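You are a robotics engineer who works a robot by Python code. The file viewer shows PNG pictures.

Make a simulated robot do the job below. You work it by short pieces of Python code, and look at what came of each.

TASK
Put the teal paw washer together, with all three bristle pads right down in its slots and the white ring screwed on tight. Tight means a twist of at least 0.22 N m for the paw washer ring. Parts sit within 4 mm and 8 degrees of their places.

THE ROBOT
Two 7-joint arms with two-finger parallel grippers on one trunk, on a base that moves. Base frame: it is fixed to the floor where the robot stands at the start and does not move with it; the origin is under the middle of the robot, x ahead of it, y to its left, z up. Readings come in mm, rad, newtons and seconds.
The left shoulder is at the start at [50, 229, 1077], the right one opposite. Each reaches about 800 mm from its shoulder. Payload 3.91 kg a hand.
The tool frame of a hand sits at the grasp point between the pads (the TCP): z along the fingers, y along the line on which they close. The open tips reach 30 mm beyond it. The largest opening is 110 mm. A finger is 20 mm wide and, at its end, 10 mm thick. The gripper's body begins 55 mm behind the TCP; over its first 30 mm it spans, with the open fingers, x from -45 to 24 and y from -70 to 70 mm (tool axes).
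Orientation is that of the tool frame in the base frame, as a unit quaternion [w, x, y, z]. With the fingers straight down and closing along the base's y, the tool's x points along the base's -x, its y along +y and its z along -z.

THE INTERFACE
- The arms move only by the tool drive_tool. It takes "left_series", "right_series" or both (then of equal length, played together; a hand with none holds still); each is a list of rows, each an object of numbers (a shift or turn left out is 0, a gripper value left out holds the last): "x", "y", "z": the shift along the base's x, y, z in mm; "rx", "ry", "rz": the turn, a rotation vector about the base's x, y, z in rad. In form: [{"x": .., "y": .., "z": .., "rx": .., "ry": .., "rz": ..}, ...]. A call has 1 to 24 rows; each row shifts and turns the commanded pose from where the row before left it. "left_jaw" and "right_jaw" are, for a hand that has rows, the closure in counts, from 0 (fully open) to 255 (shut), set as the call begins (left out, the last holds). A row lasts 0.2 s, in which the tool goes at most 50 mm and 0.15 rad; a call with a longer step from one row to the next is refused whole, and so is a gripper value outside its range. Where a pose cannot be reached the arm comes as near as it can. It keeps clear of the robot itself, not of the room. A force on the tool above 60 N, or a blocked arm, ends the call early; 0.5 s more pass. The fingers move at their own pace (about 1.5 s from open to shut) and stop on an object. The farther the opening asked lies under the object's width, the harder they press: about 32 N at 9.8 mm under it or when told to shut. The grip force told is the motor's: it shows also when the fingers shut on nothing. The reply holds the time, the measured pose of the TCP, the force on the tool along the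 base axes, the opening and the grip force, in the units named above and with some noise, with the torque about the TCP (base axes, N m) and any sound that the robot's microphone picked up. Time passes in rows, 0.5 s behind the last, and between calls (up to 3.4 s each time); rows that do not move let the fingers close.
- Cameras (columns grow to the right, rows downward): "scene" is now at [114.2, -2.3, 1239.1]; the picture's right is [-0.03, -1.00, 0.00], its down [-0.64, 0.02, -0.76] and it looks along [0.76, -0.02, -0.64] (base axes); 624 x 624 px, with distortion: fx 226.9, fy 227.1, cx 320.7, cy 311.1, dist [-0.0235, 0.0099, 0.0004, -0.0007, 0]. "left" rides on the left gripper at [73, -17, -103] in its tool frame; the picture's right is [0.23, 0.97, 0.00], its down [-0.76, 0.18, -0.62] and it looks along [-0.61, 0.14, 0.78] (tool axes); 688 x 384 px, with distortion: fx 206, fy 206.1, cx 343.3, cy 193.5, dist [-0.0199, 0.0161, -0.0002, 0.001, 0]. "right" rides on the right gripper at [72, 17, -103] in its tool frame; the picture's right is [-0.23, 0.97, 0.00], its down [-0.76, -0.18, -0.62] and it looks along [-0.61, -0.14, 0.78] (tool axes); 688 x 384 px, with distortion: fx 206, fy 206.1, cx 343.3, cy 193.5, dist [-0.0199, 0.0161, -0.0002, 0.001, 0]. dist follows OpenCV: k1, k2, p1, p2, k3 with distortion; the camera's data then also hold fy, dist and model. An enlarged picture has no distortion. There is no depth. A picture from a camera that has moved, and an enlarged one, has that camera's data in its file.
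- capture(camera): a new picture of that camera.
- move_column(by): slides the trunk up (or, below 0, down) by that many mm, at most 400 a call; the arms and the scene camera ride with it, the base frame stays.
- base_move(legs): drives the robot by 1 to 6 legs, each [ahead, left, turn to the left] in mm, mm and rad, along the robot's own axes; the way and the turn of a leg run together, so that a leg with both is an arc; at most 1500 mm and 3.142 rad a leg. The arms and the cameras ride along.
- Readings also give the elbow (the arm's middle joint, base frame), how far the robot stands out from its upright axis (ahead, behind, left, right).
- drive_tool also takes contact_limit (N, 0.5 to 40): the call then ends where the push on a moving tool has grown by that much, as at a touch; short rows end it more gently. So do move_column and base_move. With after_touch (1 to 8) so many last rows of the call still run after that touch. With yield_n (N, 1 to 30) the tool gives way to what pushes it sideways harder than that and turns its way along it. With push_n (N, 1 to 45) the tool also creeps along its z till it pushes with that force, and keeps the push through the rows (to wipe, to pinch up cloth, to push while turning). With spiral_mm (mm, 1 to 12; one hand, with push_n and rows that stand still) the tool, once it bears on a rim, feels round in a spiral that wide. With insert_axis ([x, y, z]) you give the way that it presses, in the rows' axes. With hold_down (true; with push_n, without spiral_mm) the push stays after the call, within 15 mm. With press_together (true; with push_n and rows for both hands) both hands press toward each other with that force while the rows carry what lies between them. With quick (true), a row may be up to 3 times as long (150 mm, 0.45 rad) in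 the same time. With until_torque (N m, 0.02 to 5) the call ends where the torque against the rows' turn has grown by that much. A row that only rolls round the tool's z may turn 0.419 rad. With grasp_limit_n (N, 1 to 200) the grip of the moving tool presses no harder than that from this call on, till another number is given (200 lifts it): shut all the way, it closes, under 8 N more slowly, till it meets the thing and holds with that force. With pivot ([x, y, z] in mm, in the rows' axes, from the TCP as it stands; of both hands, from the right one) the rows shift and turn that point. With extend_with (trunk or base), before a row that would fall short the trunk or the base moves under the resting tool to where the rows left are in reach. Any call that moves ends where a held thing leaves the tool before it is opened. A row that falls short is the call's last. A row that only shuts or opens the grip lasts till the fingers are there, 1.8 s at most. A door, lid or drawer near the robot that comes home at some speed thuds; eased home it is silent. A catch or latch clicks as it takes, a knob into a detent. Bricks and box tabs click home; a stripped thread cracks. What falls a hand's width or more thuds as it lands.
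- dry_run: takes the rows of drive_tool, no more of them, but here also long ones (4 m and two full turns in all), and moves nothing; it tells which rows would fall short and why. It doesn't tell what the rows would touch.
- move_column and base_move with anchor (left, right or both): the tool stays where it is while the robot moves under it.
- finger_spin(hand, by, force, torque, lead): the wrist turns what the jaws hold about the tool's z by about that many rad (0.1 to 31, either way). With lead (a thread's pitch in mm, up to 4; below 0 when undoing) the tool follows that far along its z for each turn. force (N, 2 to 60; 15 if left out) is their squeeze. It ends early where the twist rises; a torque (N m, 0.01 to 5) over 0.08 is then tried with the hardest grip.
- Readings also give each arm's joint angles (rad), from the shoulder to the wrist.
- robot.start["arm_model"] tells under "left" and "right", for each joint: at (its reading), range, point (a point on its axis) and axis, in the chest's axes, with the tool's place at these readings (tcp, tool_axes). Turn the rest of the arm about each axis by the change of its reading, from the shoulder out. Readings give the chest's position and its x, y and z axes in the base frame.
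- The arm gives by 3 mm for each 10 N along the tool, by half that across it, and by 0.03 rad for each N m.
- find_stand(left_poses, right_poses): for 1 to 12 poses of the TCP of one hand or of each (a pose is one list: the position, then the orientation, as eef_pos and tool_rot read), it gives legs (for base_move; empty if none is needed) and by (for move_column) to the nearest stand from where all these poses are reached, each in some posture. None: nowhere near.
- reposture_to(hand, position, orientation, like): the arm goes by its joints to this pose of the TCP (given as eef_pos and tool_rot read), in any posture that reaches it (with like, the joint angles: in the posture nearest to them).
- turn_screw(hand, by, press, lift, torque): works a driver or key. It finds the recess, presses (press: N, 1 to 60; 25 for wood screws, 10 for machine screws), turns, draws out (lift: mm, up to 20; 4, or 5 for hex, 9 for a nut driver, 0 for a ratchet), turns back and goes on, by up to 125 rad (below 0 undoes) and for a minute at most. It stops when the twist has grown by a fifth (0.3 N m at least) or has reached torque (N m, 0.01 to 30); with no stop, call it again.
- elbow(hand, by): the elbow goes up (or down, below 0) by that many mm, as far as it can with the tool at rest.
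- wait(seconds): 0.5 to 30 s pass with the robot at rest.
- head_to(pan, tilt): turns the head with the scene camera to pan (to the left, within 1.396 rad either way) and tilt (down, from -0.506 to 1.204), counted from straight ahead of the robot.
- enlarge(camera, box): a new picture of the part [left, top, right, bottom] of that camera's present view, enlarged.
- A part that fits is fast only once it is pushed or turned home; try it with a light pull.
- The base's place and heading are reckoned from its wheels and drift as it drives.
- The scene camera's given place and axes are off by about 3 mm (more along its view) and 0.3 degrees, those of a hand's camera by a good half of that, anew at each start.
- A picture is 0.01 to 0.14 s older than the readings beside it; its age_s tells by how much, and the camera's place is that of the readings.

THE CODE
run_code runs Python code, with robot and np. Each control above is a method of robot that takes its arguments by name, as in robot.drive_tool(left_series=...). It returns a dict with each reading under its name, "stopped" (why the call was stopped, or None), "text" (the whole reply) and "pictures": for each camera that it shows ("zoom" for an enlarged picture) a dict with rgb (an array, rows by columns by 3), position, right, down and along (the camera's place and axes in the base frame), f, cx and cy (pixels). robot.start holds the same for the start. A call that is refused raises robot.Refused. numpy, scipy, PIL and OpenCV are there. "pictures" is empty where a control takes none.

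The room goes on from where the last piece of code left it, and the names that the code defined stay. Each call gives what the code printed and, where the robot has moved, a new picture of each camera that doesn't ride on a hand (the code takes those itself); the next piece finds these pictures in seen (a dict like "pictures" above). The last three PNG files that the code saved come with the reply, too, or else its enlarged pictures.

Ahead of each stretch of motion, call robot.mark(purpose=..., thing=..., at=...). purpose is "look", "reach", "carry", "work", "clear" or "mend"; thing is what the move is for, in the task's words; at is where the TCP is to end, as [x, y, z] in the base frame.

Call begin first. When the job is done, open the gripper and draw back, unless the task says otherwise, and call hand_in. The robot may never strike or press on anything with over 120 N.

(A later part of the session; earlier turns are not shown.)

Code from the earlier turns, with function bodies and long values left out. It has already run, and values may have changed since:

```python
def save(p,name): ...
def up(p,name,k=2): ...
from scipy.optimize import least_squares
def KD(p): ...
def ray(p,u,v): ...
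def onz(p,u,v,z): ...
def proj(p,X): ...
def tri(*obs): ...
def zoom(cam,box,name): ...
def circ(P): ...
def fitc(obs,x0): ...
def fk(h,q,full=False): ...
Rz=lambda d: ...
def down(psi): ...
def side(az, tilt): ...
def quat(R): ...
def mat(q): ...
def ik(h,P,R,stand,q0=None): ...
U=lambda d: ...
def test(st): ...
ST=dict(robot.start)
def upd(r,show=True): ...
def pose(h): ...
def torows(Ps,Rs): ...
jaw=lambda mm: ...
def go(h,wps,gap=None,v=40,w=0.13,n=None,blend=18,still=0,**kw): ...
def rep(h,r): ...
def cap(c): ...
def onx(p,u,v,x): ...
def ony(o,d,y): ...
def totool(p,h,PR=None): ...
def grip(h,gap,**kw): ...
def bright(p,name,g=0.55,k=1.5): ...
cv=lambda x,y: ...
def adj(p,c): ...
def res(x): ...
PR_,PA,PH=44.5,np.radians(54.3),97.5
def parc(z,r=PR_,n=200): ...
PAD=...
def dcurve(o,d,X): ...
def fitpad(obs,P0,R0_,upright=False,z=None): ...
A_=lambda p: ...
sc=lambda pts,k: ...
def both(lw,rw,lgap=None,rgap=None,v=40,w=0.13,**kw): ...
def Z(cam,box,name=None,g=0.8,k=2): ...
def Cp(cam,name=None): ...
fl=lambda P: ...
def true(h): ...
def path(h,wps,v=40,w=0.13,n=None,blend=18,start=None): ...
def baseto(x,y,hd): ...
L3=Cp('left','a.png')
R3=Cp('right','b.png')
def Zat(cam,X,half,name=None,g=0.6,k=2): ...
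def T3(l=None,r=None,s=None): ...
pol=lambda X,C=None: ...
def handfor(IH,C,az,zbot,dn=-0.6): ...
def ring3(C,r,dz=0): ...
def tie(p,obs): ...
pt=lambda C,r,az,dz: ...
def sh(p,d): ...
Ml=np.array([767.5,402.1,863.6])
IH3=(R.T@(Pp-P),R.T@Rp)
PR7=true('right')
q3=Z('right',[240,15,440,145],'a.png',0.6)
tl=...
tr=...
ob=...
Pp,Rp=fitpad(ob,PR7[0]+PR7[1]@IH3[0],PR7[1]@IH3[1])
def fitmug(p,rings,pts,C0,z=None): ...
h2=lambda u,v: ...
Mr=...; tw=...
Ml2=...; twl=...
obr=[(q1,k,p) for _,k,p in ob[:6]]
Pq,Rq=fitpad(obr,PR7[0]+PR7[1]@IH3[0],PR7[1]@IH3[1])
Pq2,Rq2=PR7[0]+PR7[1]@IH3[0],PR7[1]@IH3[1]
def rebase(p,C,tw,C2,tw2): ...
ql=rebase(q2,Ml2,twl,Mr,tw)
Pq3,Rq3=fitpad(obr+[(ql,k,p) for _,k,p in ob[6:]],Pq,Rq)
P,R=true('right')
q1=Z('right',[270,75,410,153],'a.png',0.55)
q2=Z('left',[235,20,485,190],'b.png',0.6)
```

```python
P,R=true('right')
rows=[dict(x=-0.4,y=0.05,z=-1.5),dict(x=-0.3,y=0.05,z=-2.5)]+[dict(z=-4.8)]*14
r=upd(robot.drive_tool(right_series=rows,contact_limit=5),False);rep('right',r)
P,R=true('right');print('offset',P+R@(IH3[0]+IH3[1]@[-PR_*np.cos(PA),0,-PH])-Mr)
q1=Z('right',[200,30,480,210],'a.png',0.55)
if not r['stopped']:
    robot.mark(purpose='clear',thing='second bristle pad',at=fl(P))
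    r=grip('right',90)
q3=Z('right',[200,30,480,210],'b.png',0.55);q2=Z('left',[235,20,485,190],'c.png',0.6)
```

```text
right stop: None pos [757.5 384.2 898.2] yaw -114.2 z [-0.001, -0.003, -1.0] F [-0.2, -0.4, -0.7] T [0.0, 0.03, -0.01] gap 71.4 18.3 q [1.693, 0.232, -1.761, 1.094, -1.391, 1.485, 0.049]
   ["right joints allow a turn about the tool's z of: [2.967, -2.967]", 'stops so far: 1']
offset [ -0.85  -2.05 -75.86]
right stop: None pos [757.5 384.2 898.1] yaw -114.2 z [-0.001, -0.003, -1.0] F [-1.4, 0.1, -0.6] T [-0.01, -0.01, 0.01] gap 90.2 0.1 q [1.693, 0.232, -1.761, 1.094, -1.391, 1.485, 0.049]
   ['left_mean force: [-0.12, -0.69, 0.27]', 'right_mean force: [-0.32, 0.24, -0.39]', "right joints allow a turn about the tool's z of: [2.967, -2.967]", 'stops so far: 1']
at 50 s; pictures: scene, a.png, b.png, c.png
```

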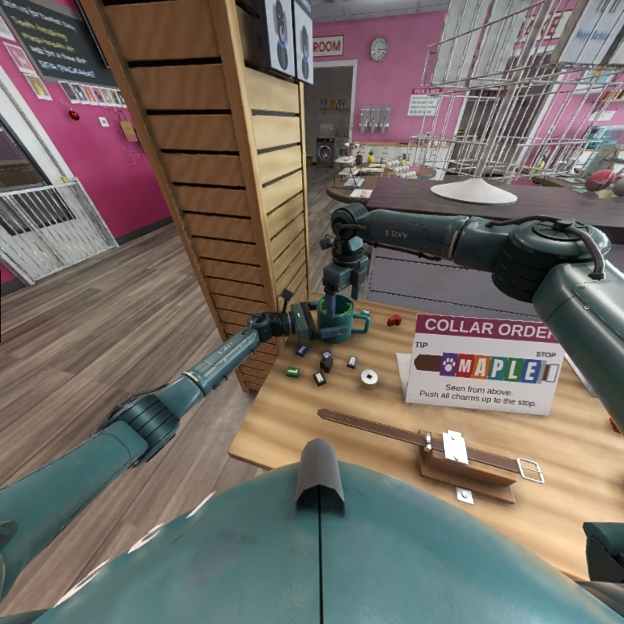

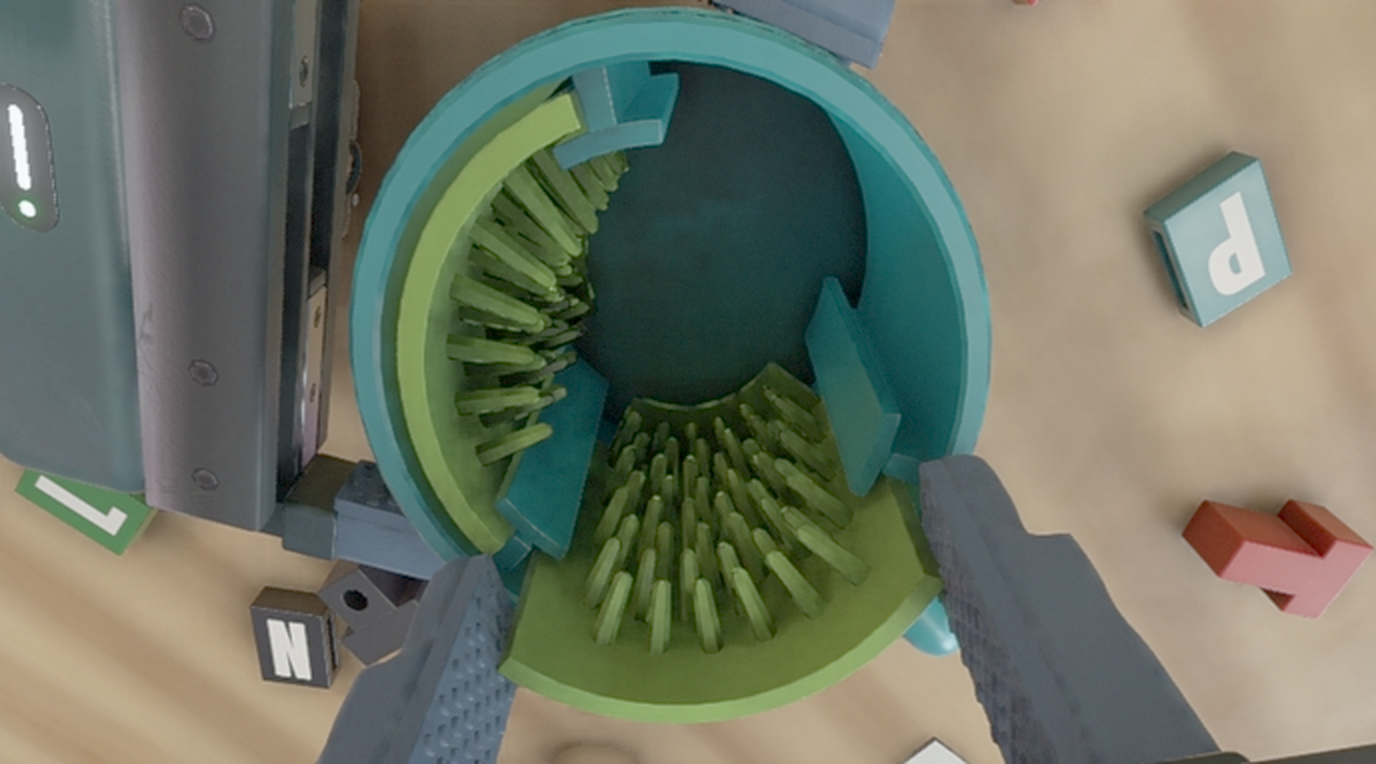

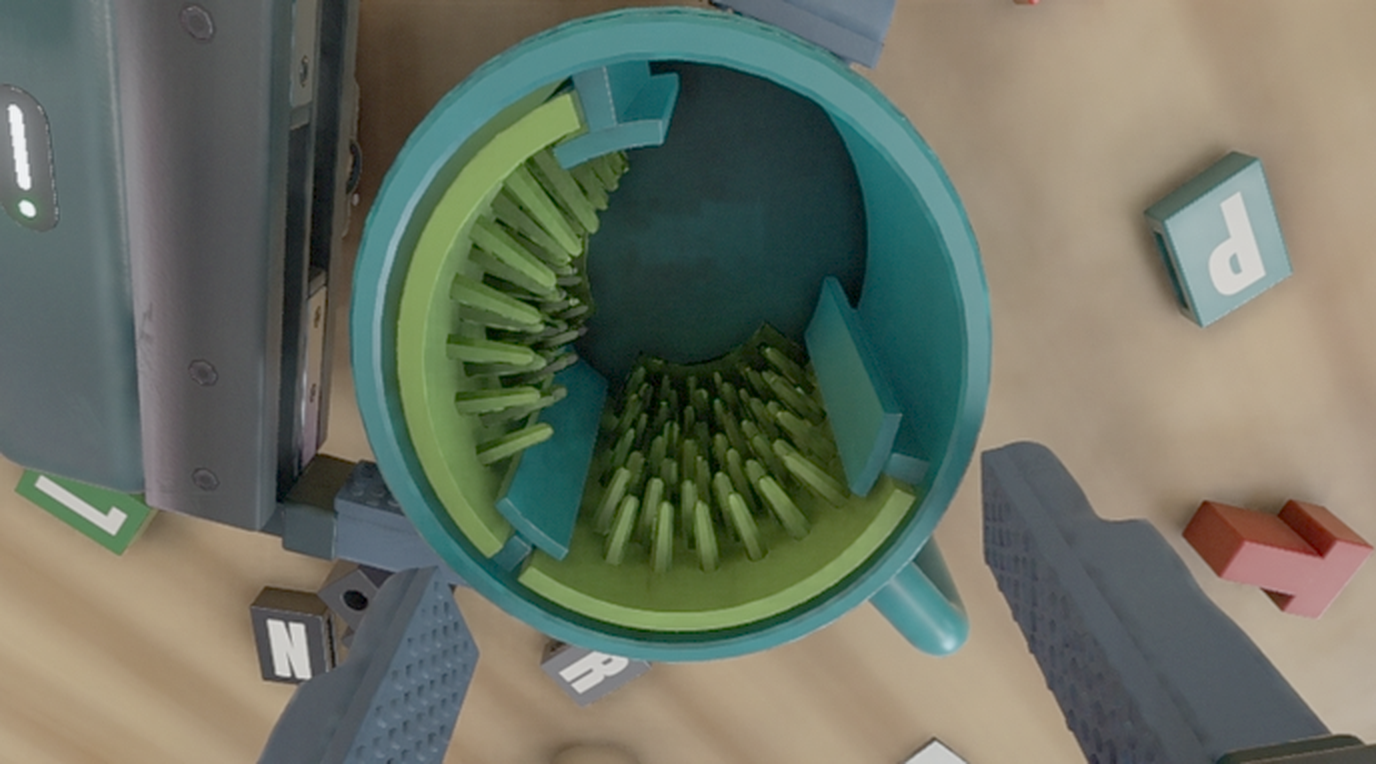

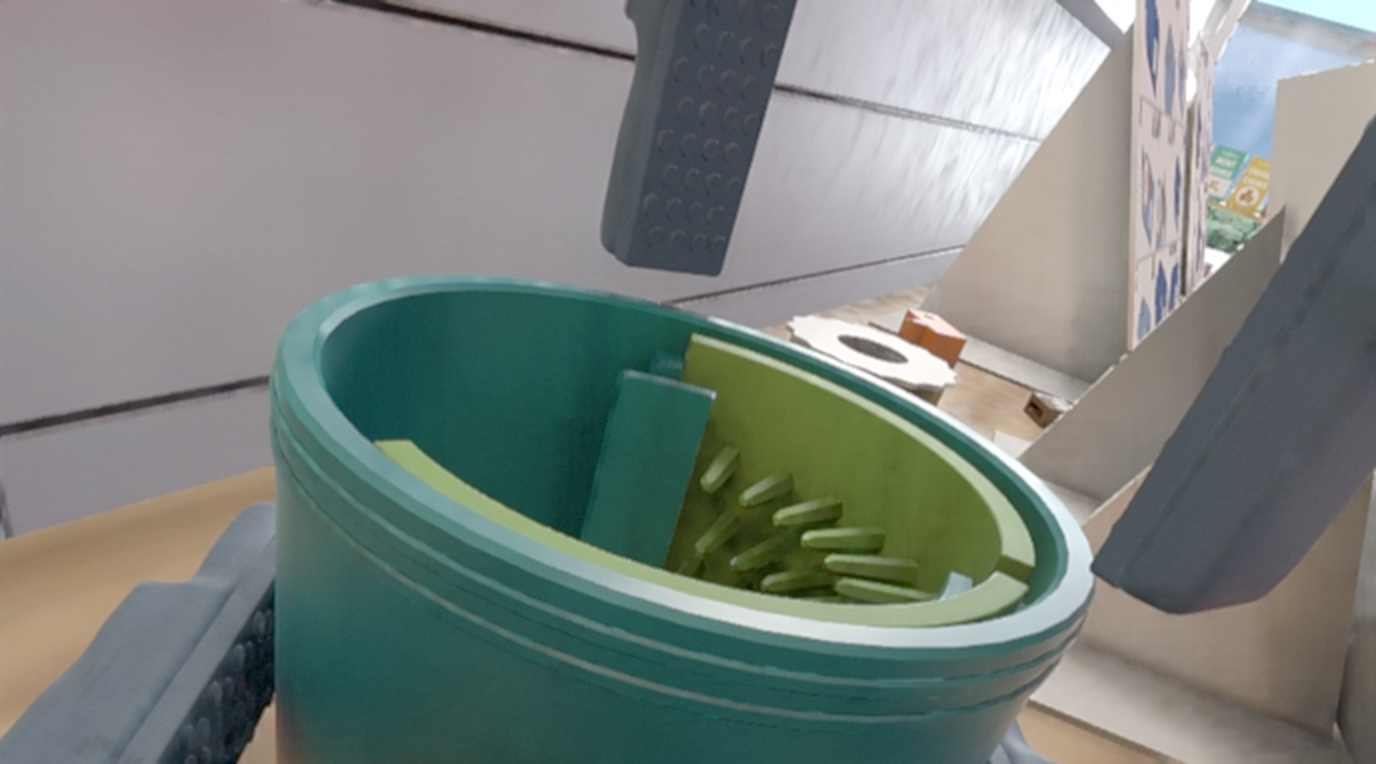

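```python
Mr2,tw2=fitmug(q3,[(49.8,-.3,sc([(670,7),(560,27),(450,98),(378,205),(351,330),(368,440),(425,545),(520,622),(680,661),(800,640),(870,603),(960,492),(991,350),(968,215),(900,112),(800,37)],2))],
 [(35.6,318,-7.3,h2(885,413)),(38.5,318,-7.3,h2(903,416)),(35.6,294,-7.3,h2(850,488)),(38.5,294,-7.3,h2(863,496)),(35.6,198,-7.3,h2(568,549)),(38.5,198,-7.3,h2(559,561)),(35.6,54,-7.3,h2(663,144)),(38.5,54,-7.3,h2(660,120)),(35.6,78,-7.3,h2(563,170))],Mr)
print(tri((R3,1343/2,422/2),(L3,1122/2,80/2)),onz(R3,1343/2,422/2,858))
P2=np.array([642,-415,858.]);P,R=true('right')
wps=[(P+[0,0,50],R),([715,290,1005],down(-128)),([655,-120,1000],down(-205)),(P2+[0,0,75],down(-247))]
rows=path('right',wps,v=45);print(len(rows),robot.dry_run(right_series=path('right',wps+[(P2+[0,0,12],down(-247))],n=24))['text'])
```

```text
mug [766.03 405.69 864.04] turn -0.29 err 0.69
(array([ 616.1, -412.7,  863. ]), [3.4, 3.4]) [ 605.21 -429.09  858.  ]
23 every row is in reach
at 50 s; pictures: scene
```

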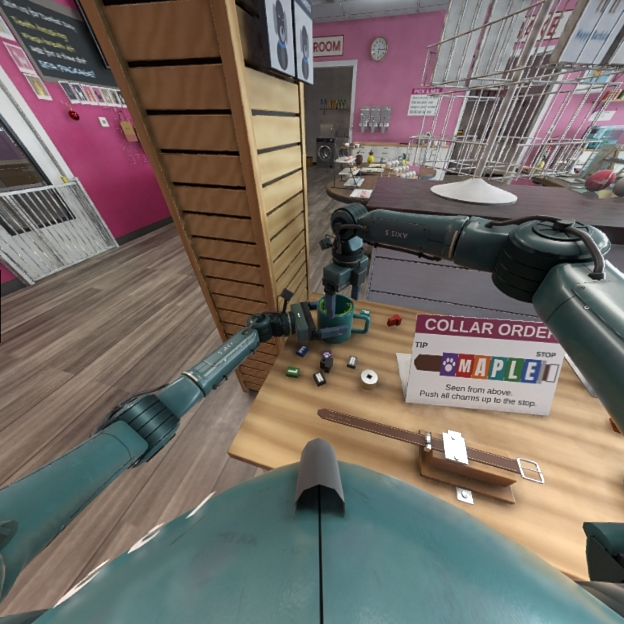

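```python
P2=np.array([638,-415,858.]);wps[-1]=(P2+[0,0,65],down(-247))
robot.mark(purpose='reach',thing='third bristle pad',at=fl(P2+[0,0,12]))
r=go('right',wps,v=45);print(r['left_wrist_force'],r['left_eef_pos'])
R4=Cp('right','a.png');p7=Z('right',[225,55,465,190],'b.png',0.7)
```

```text
right stop: None pos [ 639.1 -414.3  924.6] yaw -246.9 z [0.002, -0.001, -1.0] F [-0.1, 0.2, 0.3] T [0.0, 0.04, 0.04] gap 90.2 0.0 q [1.618, 1.777, -1.438, 0.908, -1.688, 1.703, 0.644]
   ["right joints allow a turn about the tool's z of: [2.269, -3.665]", 'stops so far: 1']
[0.3, -0.9, -0.4] [759.1, 417.2, 822.3]
at 55 s; pictures: scene, a.png, b.png
```

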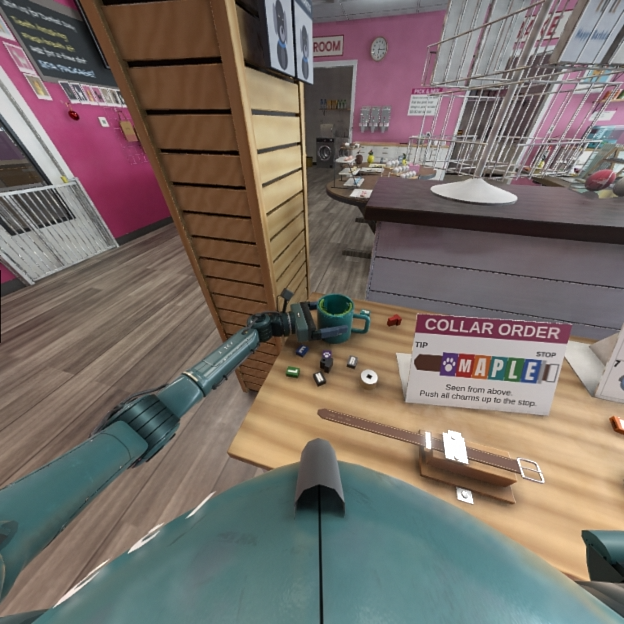

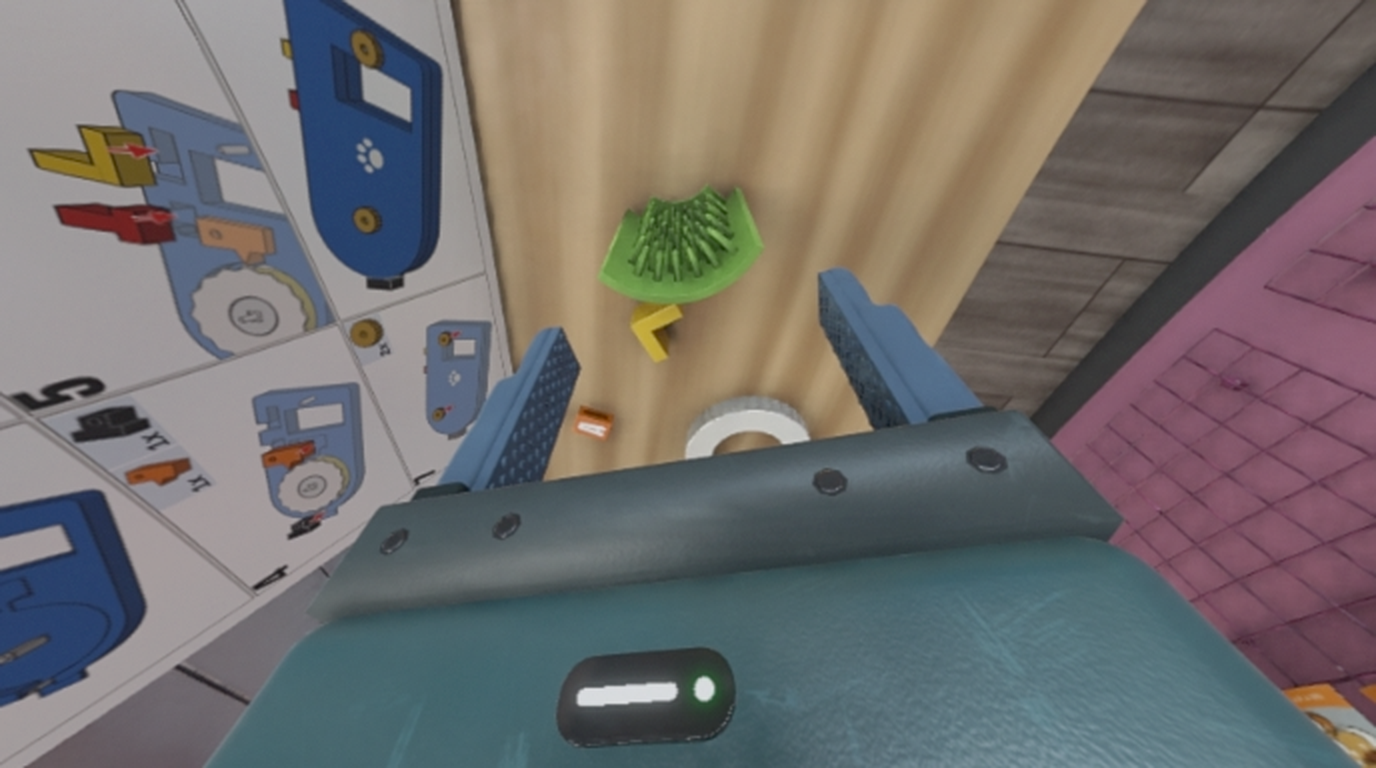

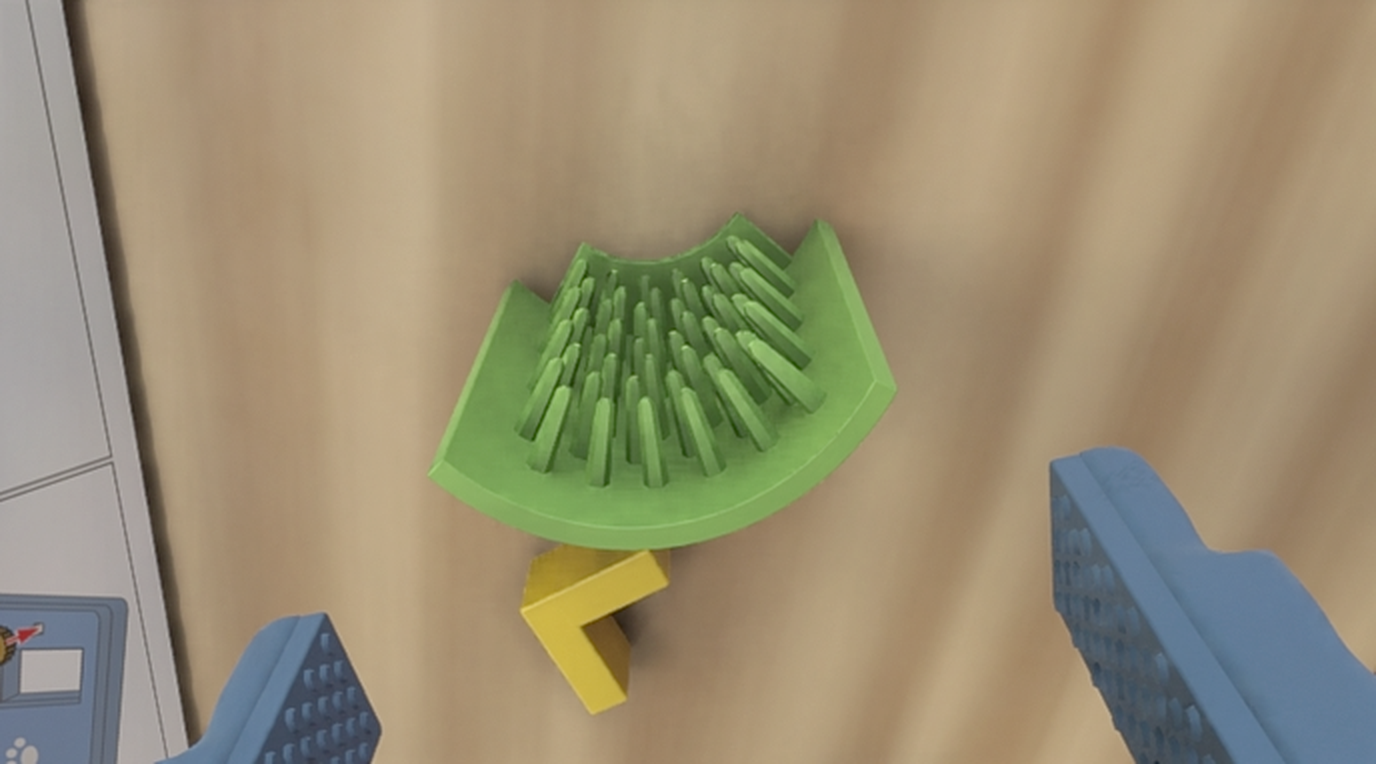

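```python
ob7=[(p7,'t-',sc([(428,475)],2)),(p7,'t+',sc([(897,388)],2)),(p7,'ti-',sc([(442,458)],2)),(p7,'ti+',sc([(875,380)],2)),(p7,'bi-',sc([(516,279)],2)),(p7,'bi+',sc([(819,219)],2)),(p7,'b+',sc([(833,225)],2)),(p7,'top',sc([(480,513),(560,543),(640,550),(720,537),(790,504),(850,454)],2))]
P2,R2_=fitpad(ob7,P2,Rz(113),True);az2=np.degrees(np.arctan2(R2_[1,0],R2_[0,0]));print(true('right')[0])
r=go('right',[(P2+[0,0,42],down(az2)),(P2+[0,0,12],down(az2))],v=12,blend=5,contact_limit=3)
P,R=true('right');print('pad in tool',R.T@(P2-P))
p5=Z('right',[225,75,465,210],'a.png',0.7)
if not r['stopped'] and abs((R.T@(P2-P))[1])<2 and abs((R.T@(P2-P))[0])<4:
    r=grip('right',0)
p6=Z('right',[225,75,465,210],'b.png',0.7)
```

```text
pad at [ 644.95 -418.87  859.17] normal az 110.7 up [0.0, 0.0, 1.0] err 0.35
[ 638.92 -411.06  926.27]
right stop: None pos [ 646.4 -421.1  869.3] yaw -249.5 z [0.001, -0.003, -1.0] F [0.2, -0.2, -0.9] T [-0.01, -0.01, -0.01] gap 90.2 0.1 q [1.56, 1.738, -1.644, 0.824, -1.513, 1.51, 0.651]
   ["right joints allow a turn about the tool's z of: [2.269, -3.665]", 'stops so far: 1']
pad in tool [-1.95 -0.01  9.36]
right stop: None pos [ 646.3 -421.1  869.1] yaw -249.6 z [0.0, -0.003, -1.0] F [-0.4, -0.3, 1.2] T [0.01, -0.01, 0.0] gap 71.6 17.8 q [1.56, 1.74, -1.644, 0.826, -1.513, 1.508, 0.651]
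   ['left_mean force: [0.05, 0.2, 0.11]', 'right_mean force: [-0.2, -0.13, 0.17]', "right joints allow a turn about the tool's z of: [2.269, -3.665]", 'stops so far: 1']
at 59 s; pictures: scene, a.png, b.png
```

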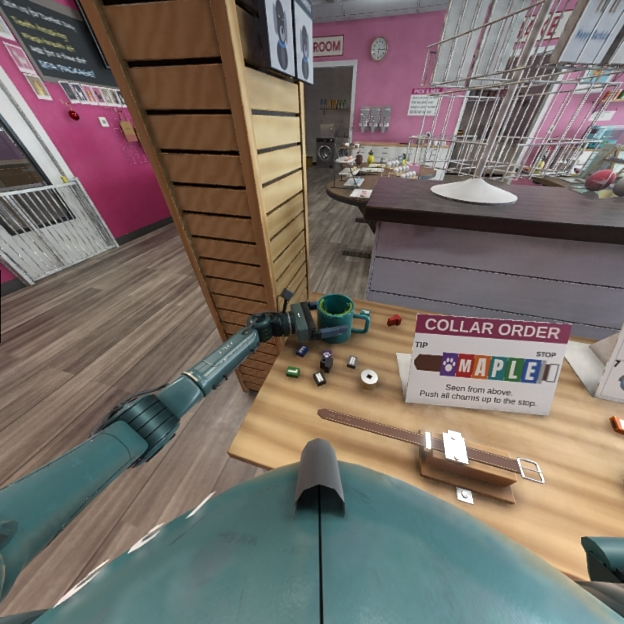

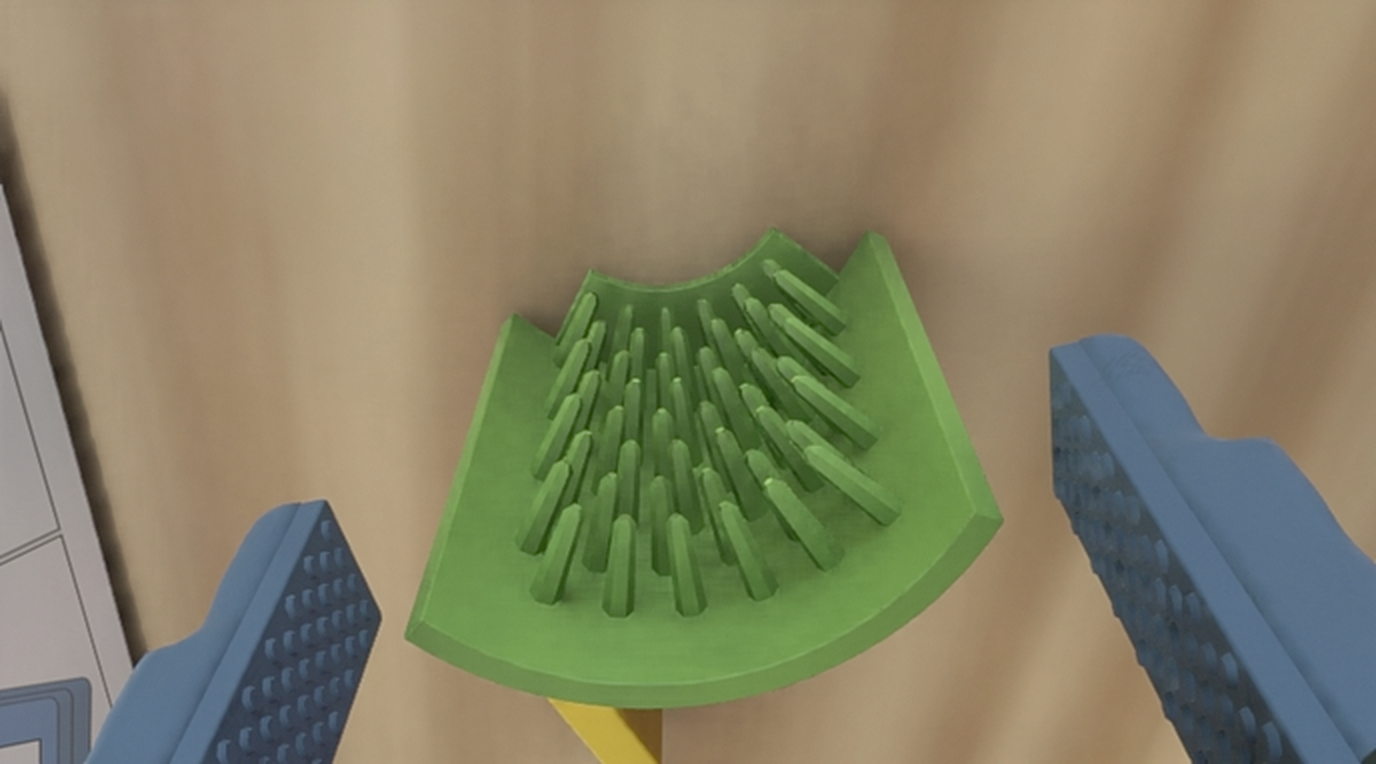

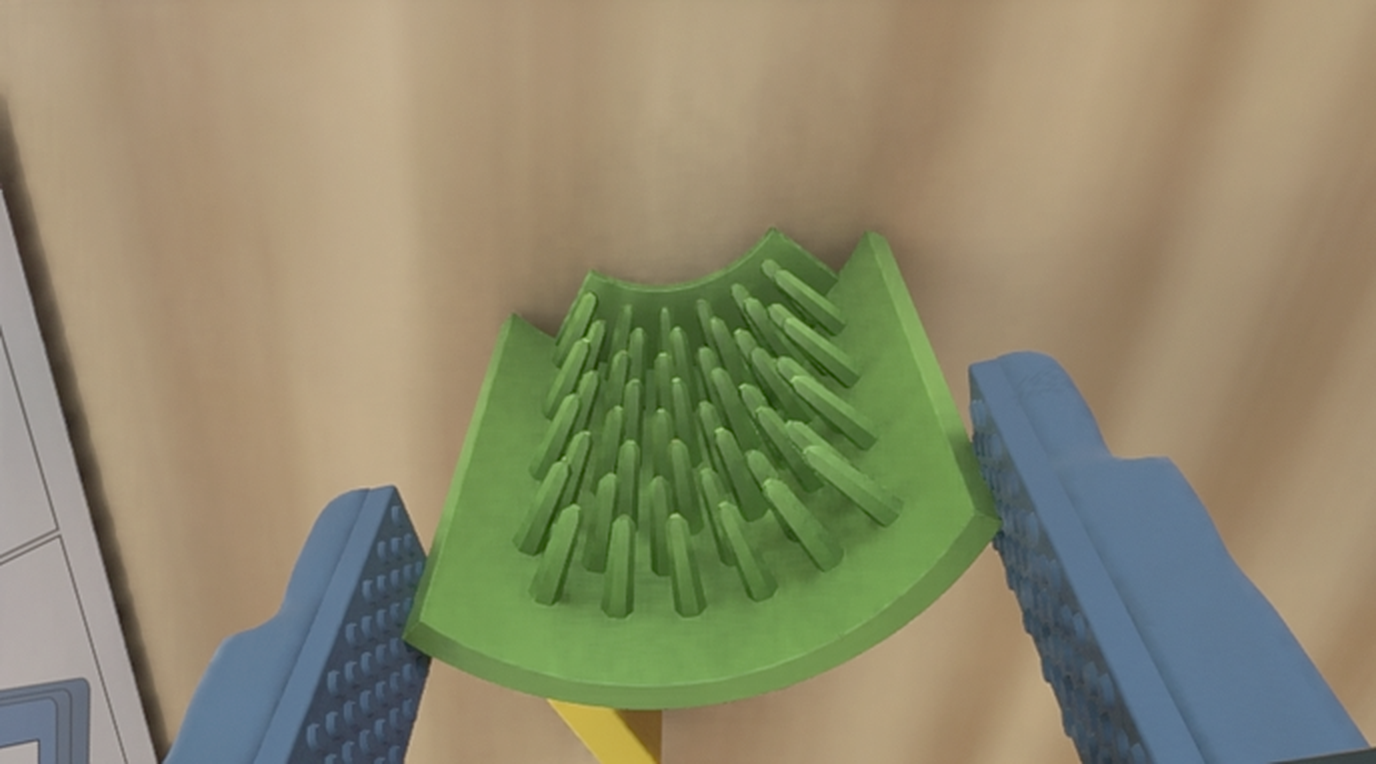

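```python
ob6=[(p6,'t-',sc([(404,637)],2)),(p6,'t+',sc([(1002,521)],2)),(p6,'ti-',sc([(420,622)],2)),(p6,'ti+',sc([(976,513)],2)),(p6,'bi-',sc([(514,313)],2)),(p6,'bi+',sc([(869,231)],2)),(p6,'b+',sc([(885,237)],2)),(p6,'top',sc([(480,680),(570,704),(660,710),(760,694),(860,650),(940,592)],2))]
Pp,Rp=fitpad(ob6,P2,R2_,True);P,R=true('right');IH2=(R.T@(Pp-P),R.T@Rp);print(IH2[0])
Mr=np.array([766.1,406.0,864.5])
Ph,Rh=handfor(IH2,Mr,5.9,875,dn=0);print(Ph)
w1=[(P+[0,0,45],R),([625,-320,1000],down(-205)),([640,-150,1050],down(-125))]
w2=[([680,90,1068],down(-72)),([745,300,1068],down(-28)),(Ph+[0,0,28],Rh),(Ph,Rh)]
d=robot.dry_run(right_series=path('right',w1+w2+[(Ph-[0,0,85],Rh)],n=24))['text'];print(d,len(path('right',w1,v=45,w=.145)),len(path('right',w2,v=45,w=.145,start=(np.array(w1[-1][0],float),w1[-1][1]))))
if 'every row' in d:
    robot.mark(purpose='carry',thing='third bristle pad',at=fl(Ph-[0,0,85]))
    r=go('right',w1,v=45,w=.145)
    rg1=Zat('right',[552,-221,775],50,'c.png',0.9)
    if not r['stopped']: r=go('right',w2,v=45,w=.145)
    q1=Z('right',[210,15,480,190],'a.png',0.6);q2=Z('left',[205,0,485,190],'b.png',0.6);PR7=true('right');print(PR7[0])
```

```text
pad at [ 644.97 -420.3   857.41] normal az 110.7 up [0.0, 0.0, 1.0] err 0.34
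[-0.56  0.27 10.9 ]
[791.42 408.36 983.4 ]
right hand would fall short: row 19, 20, 21, 22, 23, 24 (row 19: joint 1, 2 at its end (1 is at the shoulder); short by 46.0 mm and 0.175 rad; another posture of the arm reaches the last pose; with extend_with the robot looks for a place from which the rows are in reach) 18 19
at 59 s; pictures: scene
```

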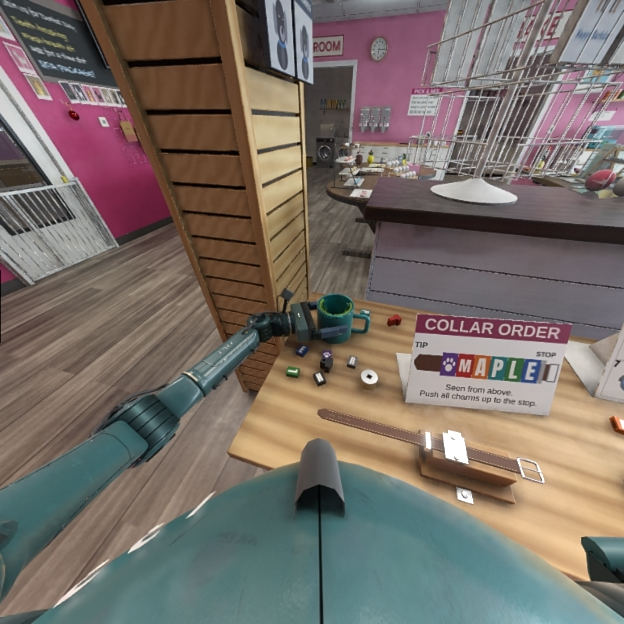

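```python
cands={'low':([(P+[0,0,40],R),([605,-310,950],down(-205)),([585,-120,965],down(-125))],[([585,120,965],down(-75)),([620,280,985],down(-45)),([730,385,1003],down(-10)),(Ph+[0,0,18],Rh),(Ph,Rh)]),
'far':([(P+[0,0,45],R),([650,-320,1000],down(-205)),([700,-150,1055],down(-125))],[([770,60,1066],down(-72)),([795,290,1062],down(-28)),(Ph+[0,0,28],Rh),(Ph,Rh)])}
for k,(a1,a2) in cands.items():
    print(k,robot.dry_run(right_series=path('right',a1+a2+[(Ph-[0,0,85],Rh)],n=24))['text'])
    q=ST['right_joint angles']
    for X,RR in a1+a2:
        q,e,el=ik('right',X,RR,(202,255,20,1076),q);print('  ',np.array(X).round(),q,e,el)
```

```text
low every row is in reach
   [ 645. -421.  908.] [ 1.58  1.74 -1.48  0.83 -1.64  1.64  0.65] 0.0 [ 402. -245. 1077.]
   [ 605 -310  950] [ 1.6   2.02 -1.38  1.55 -1.59  1.79  0.31] 0.0 [ 317. -254. 1076.]
   [ 585 -120  965] [ 1.67  1.98 -1.35  2.16 -1.43  1.85 -0.41] 0.0 [ 329. -254. 1070.]
   [585 120 965] [ 1.67  1.23 -1.36  2.33 -1.33  1.76 -0.35] 0.0 [ 538. -170. 1093.]
   [620 280 985] [ 1.7   0.64 -1.4   1.93 -1.38  1.77 -0.69] 0.0 [ 628.  -14. 1112.]
   [ 730  385 1003] [ 1.74  0.24 -1.45  1.16 -1.49  1.78 -1.68] 0.0 [ 629.  109. 1128.]
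   [ 791.  408. 1001.] [ 1.75  0.01 -1.49  0.61 -1.54  1.77 -2.28] 0.0 [ 607.  178. 1133.]
   [791. 408. 983.] [ 1.72  0.02 -1.49  0.65 -1.54  1.74 -2.26] 0.0 [ 611.  173. 1123.]
far right hand would fall short: row 18, 19, 20, 21, 22, 23, 24 (row 18: joint 1, 2 at its end (1 is at the shoulder); short by 4.0 mm and 0.017 rad; another posture of the arm reaches the last pose; with extend_with the robot looks for a place from which the rows are in reach)
   [ 645. -421.  913.] [ 1.59  1.74 -1.46  0.83 -1.66  1.66  0.65] 0.0 [ 403. -244. 1078.]
   [ 650 -320 1000] [ 1.64  1.81 -1.23  1.3  -1.7   1.96  0.25] 0.0 [ 380. -249. 1079.]
   [ 700 -150 1055] [ 0.34  1.83 -0.05  1.58 -1.32  1.86 -0.62] 0.0 [ 424. -227. 1156.]
   [ 770   60 1066] [-0.52  2.33  0.53  1.48 -0.91  1.52 -1.25] 0.0 [ 518. -104. 1260.]
   [ 795  290 1062] [-1.15  2.57  1.44  1.3  -1.27  1.63 -1.58] 36.1 [ 613.   -1. 1184.]
   [ 791.  408. 1011.] [-1.15  2.57  1.31  1.5  -1.24  1.21 -2.01] 107.2 [ 614.   -1. 1181.]
   [791. 408. 983.] [-1.15  2.57  1.24  1.52 -1.24  1.15 -2.01] 107.4 [ 614.   -1. 1180.]
at 59 s; pictures: scene
```

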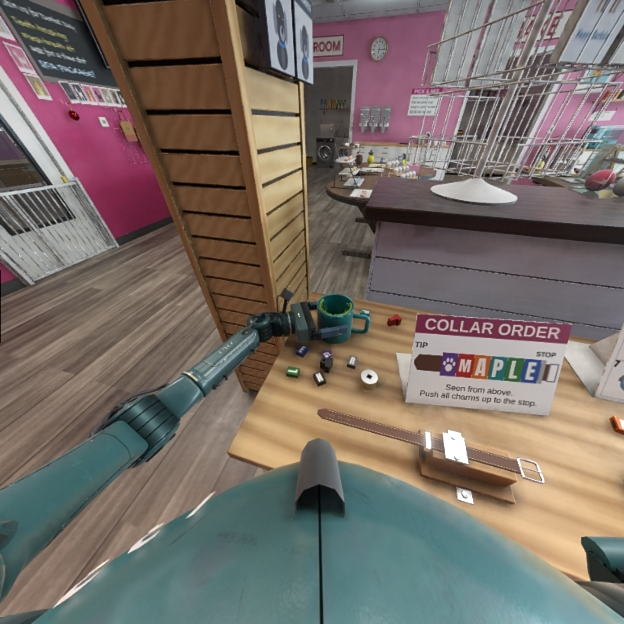

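```python
w1=[(P+[0,0,40],R),([605,-310,950],down(-205)),([582,-120,965],down(-125))]
w2=[([576,110,965],down(-78)),([595,280,985],down(-48)),([730,385,1003],down(-10)),(Ph+[0,0,18],Rh),(Ph,Rh)]
pS=Cp('scene');print('sign foot',onz(pS,406,403,765))
d=robot.dry_run(right_series=path('right',w1+w2+[(Ph-[0,0,85],Rh)],n=24))['text'];print(d)
if 'every row' in d:
    robot.mark(purpose='carry',thing='third bristle pad',at=fl(Ph-[0,0,85]))
    r=go('right',w1,v=45,w=.145)
    rg1=Zat('right',[552,-221,775],70,'c.png',0.9)
    if not r['stopped']: r=go('right',w2,v=42,w=.145)
    q1=Z('right',[210,15,480,190],'a.png',0.6);q2=Z('left',[205,0,485,190],'b.png',0.6);PR7=true('right');print(PR7[0])
```

```text
sign foot [601.32 191.55 765.  ]
every row is in reach
right stop: None pos [ 583.  -120.9  964.6] yaw -124.8 z [0.001, 0.003, -1.0] F [0.1, 1.0, -1.0] T [-0.03, -0.02, 0.01] gap 71.6 18.2 q [1.482, 2.009, -1.229, 2.168, -1.389, 1.765, -0.428]
   ["right joints allow a turn about the tool's z of: [3.491, -2.443]", 'stops so far: 1']
right stop: None pos [793.8 407.1 982.2] yaw 5.8 z [0.0, -0.002, -1.0] F [-0.2, 0.5, 0.2] T [0.01, 0.0, 0.03] gap 71.6 17.7 q [1.719, 0.024, -1.496, 0.634, -1.546, 1.737, -2.272]
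   ["right joints allow a turn about the tool's z of: [5.236, -0.698]", 'stops so far: 1']
[794.35 406.09 983.88]
at 67 s; pictures: scene, c.png, a.png, b.png
```

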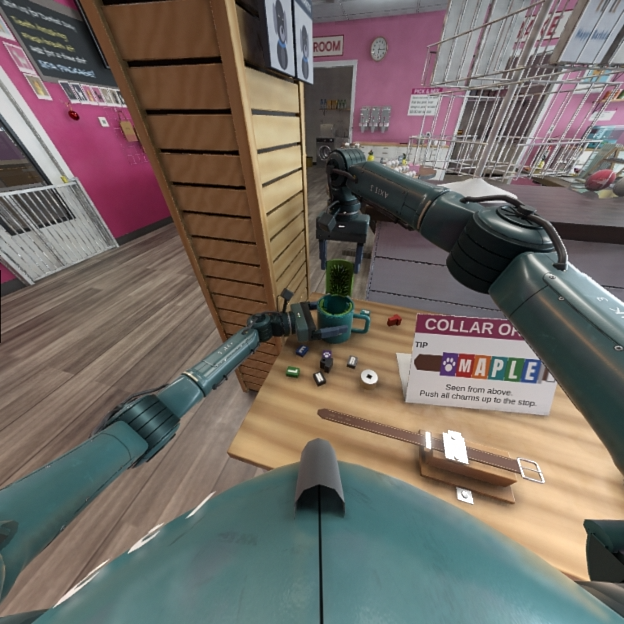

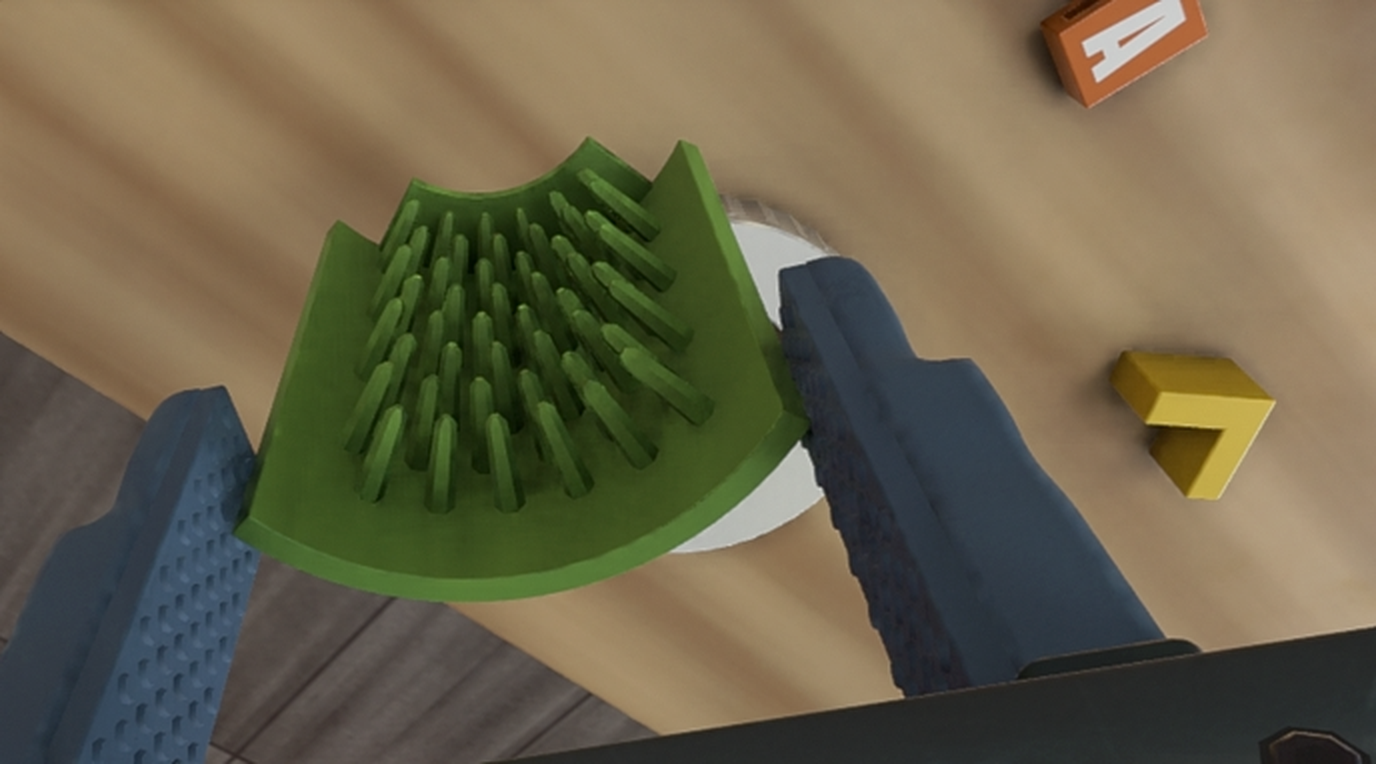

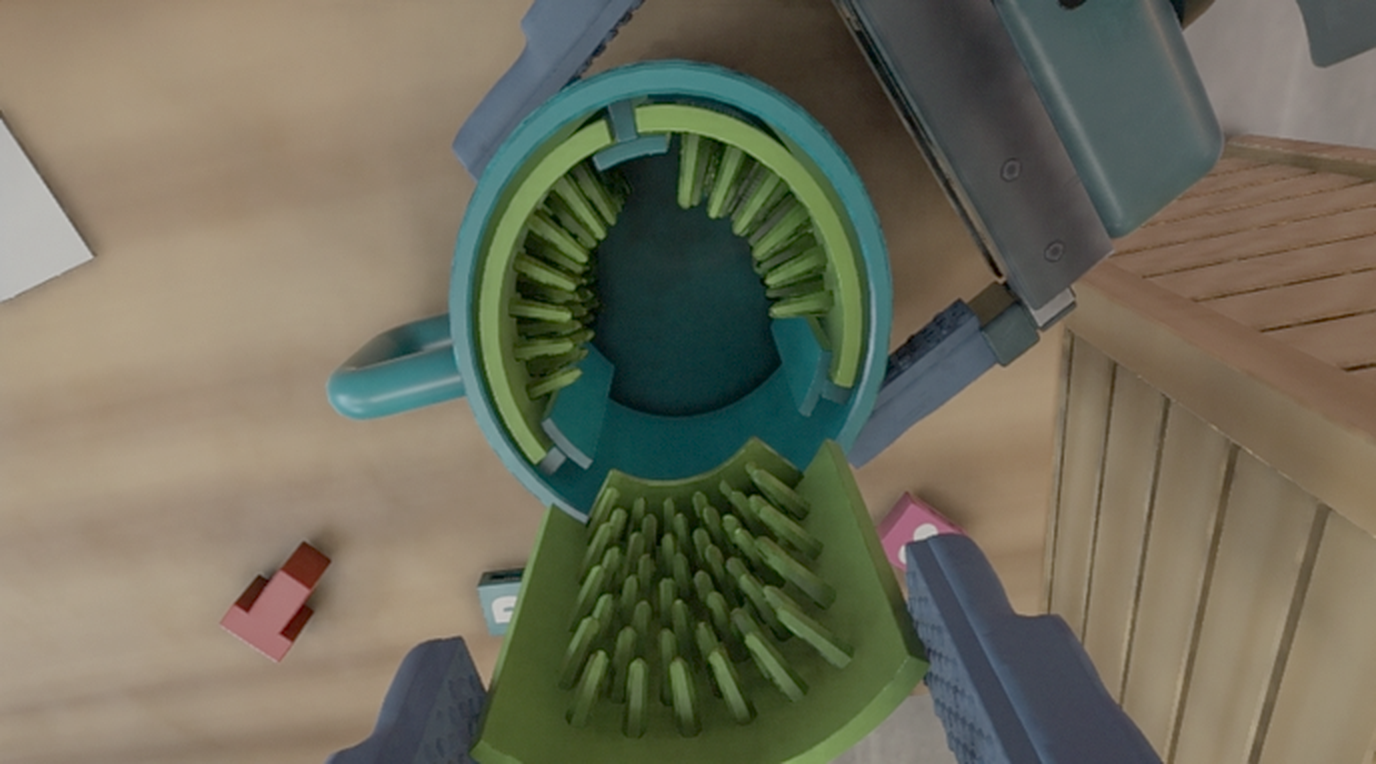

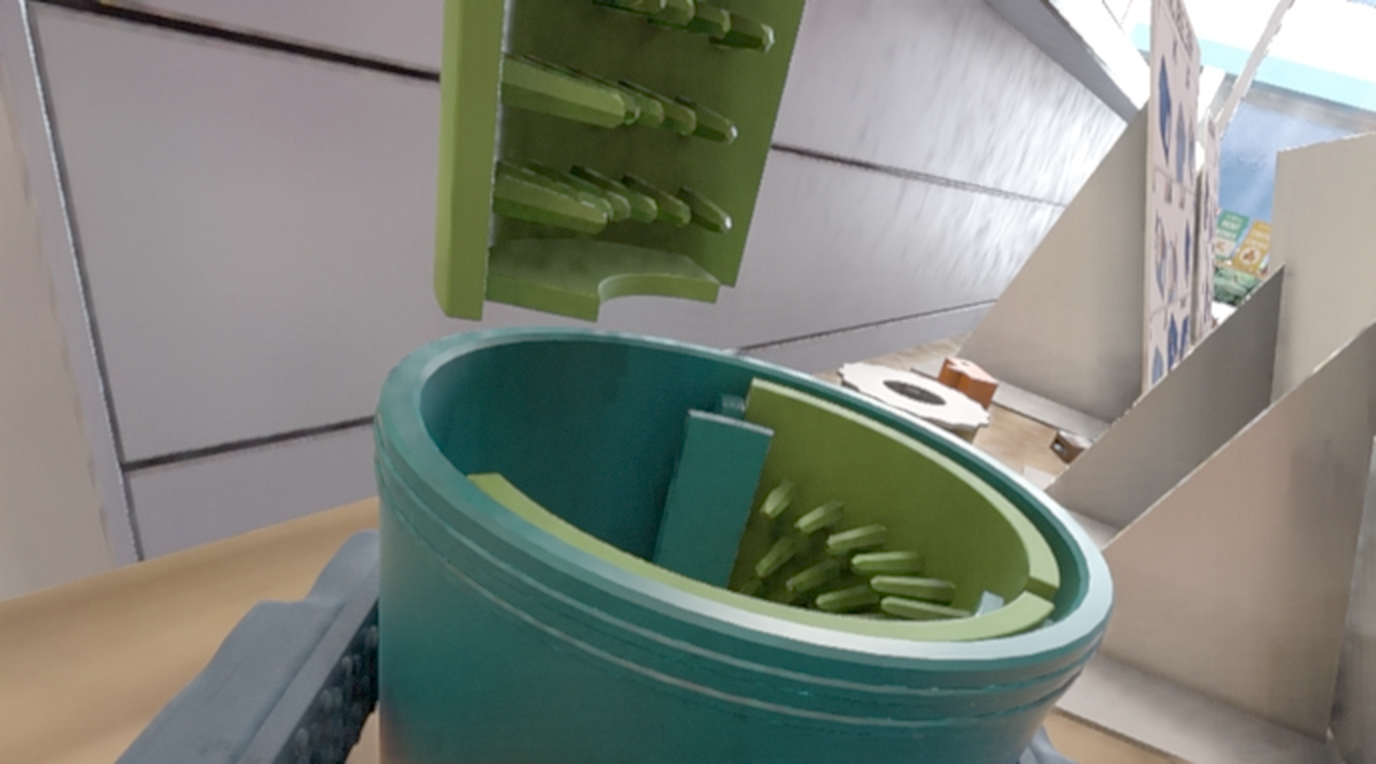

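```python
Mq,tw=fitmug(q1,[(49.8,-.3,sc([(670,60),(590,76),(515,130),(467,210),(449,310),(462,390),(495,457),(535,500),(750,77),(820,138),(872,225),(892,320),(881,392),(856,438)],2))],
 [(35.6,318,-7.3,h2(592,461)),(38.5,318,-7.3,h2(586,470)),(35.6,294,-7.3,h2(549,419)),(35.6,198,-7.3,h2(601,171)),(38.5,198,-7.3,h2(594,158)),(35.6,174,-7.3,h2(668,153)),(38.5,174,-7.3,h2(668,137)),(35.6,54,-7.3,h2(799,410)),(38.5,54,-7.3,h2(808,417))],Mr)
ob=[(q1,'t-',sc([(471,750)],2)),(q1,'t+',sc([(928,661)],2)),(q1,'bi-',sc([(554,504)],2)),(q1,'bi+',sc([(826,439)],2)),(q1,'b+',sc([(838,444)],2))]
Pq,Rq=fitpad(ob,PR7[0]+PR7[1]@IH2[0],PR7[1]@IH2[1]);o1=Pq+Rq@[-PR_*np.cos(PA),0,-PH]-Mq
o2=PR7[0]+PR7[1]@(IH2[0]+IH2[1]@[-PR_*np.cos(PA),0,-PH])-Mq
ql=rebase(q2,Ml2,twl,Mq,tw)
Pq3,Rq3=fitpad(ob+[(ql,'bi-',sc([(735,287)],2)),(ql,'bi+',sc([(481,321)],2)),(ql,'b+',sc([(445,317)],2))],Pq,Rq);o3=Pq3+Rq3@[-PR_*np.cos(PA),0,-PH]-Mq
print(o1,o2,o3)
```

```text
mug [767.17 405.72 864.77] turn -0.26 err 1.0
pad at [795.47 406.29 970.9 ] normal az 6.2 up [-0.002, 0.0, 1.0] err 0.24
pad at [793.55 406.43 974.09] normal az 6.1 up [-0.011, 0.002, 1.0] err 0.99
[ 2.68 -2.23  8.57] [ 1.97 -2.07 10.68] [ 1.58 -2.26 11.55]
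at 67 s; pictures: none, as the robot has not moved
```

```python
P,R=true('right')
r=go('right',[(P+[-1.7,2.0,-5],R),(P+[-1.7,2.0,-14],R)],v=6,blend=2,contact_limit=3)
P,R=true('right');print('offset',P+R@(IH2[0]+IH2[1]@[-PR_*np.cos(PA),0,-PH])-Mq)
q1=Z('right',[270,75,410,153],'a.png',0.55);q2=Z('left',[235,20,485,190],'b.png',0.6)
```

```text
right stop: None pos [792.  408.7 970.4] yaw 5.7 z [0.0, 0.0, -1.0] F [0.4, 0.1, -0.4] T [0.01, 0.07, 0.0] gap 71.6 18.2 q [1.696, 0.028, -1.501, 0.651, -1.553, 1.716, -2.26]
   ["right joints allow a turn about the tool's z of: [5.236, -0.698]", 'stops so far: 1']
offset [ 0.07 -0.43 -2.02]
at 68 s; pictures: scene, a.png, b.png
```

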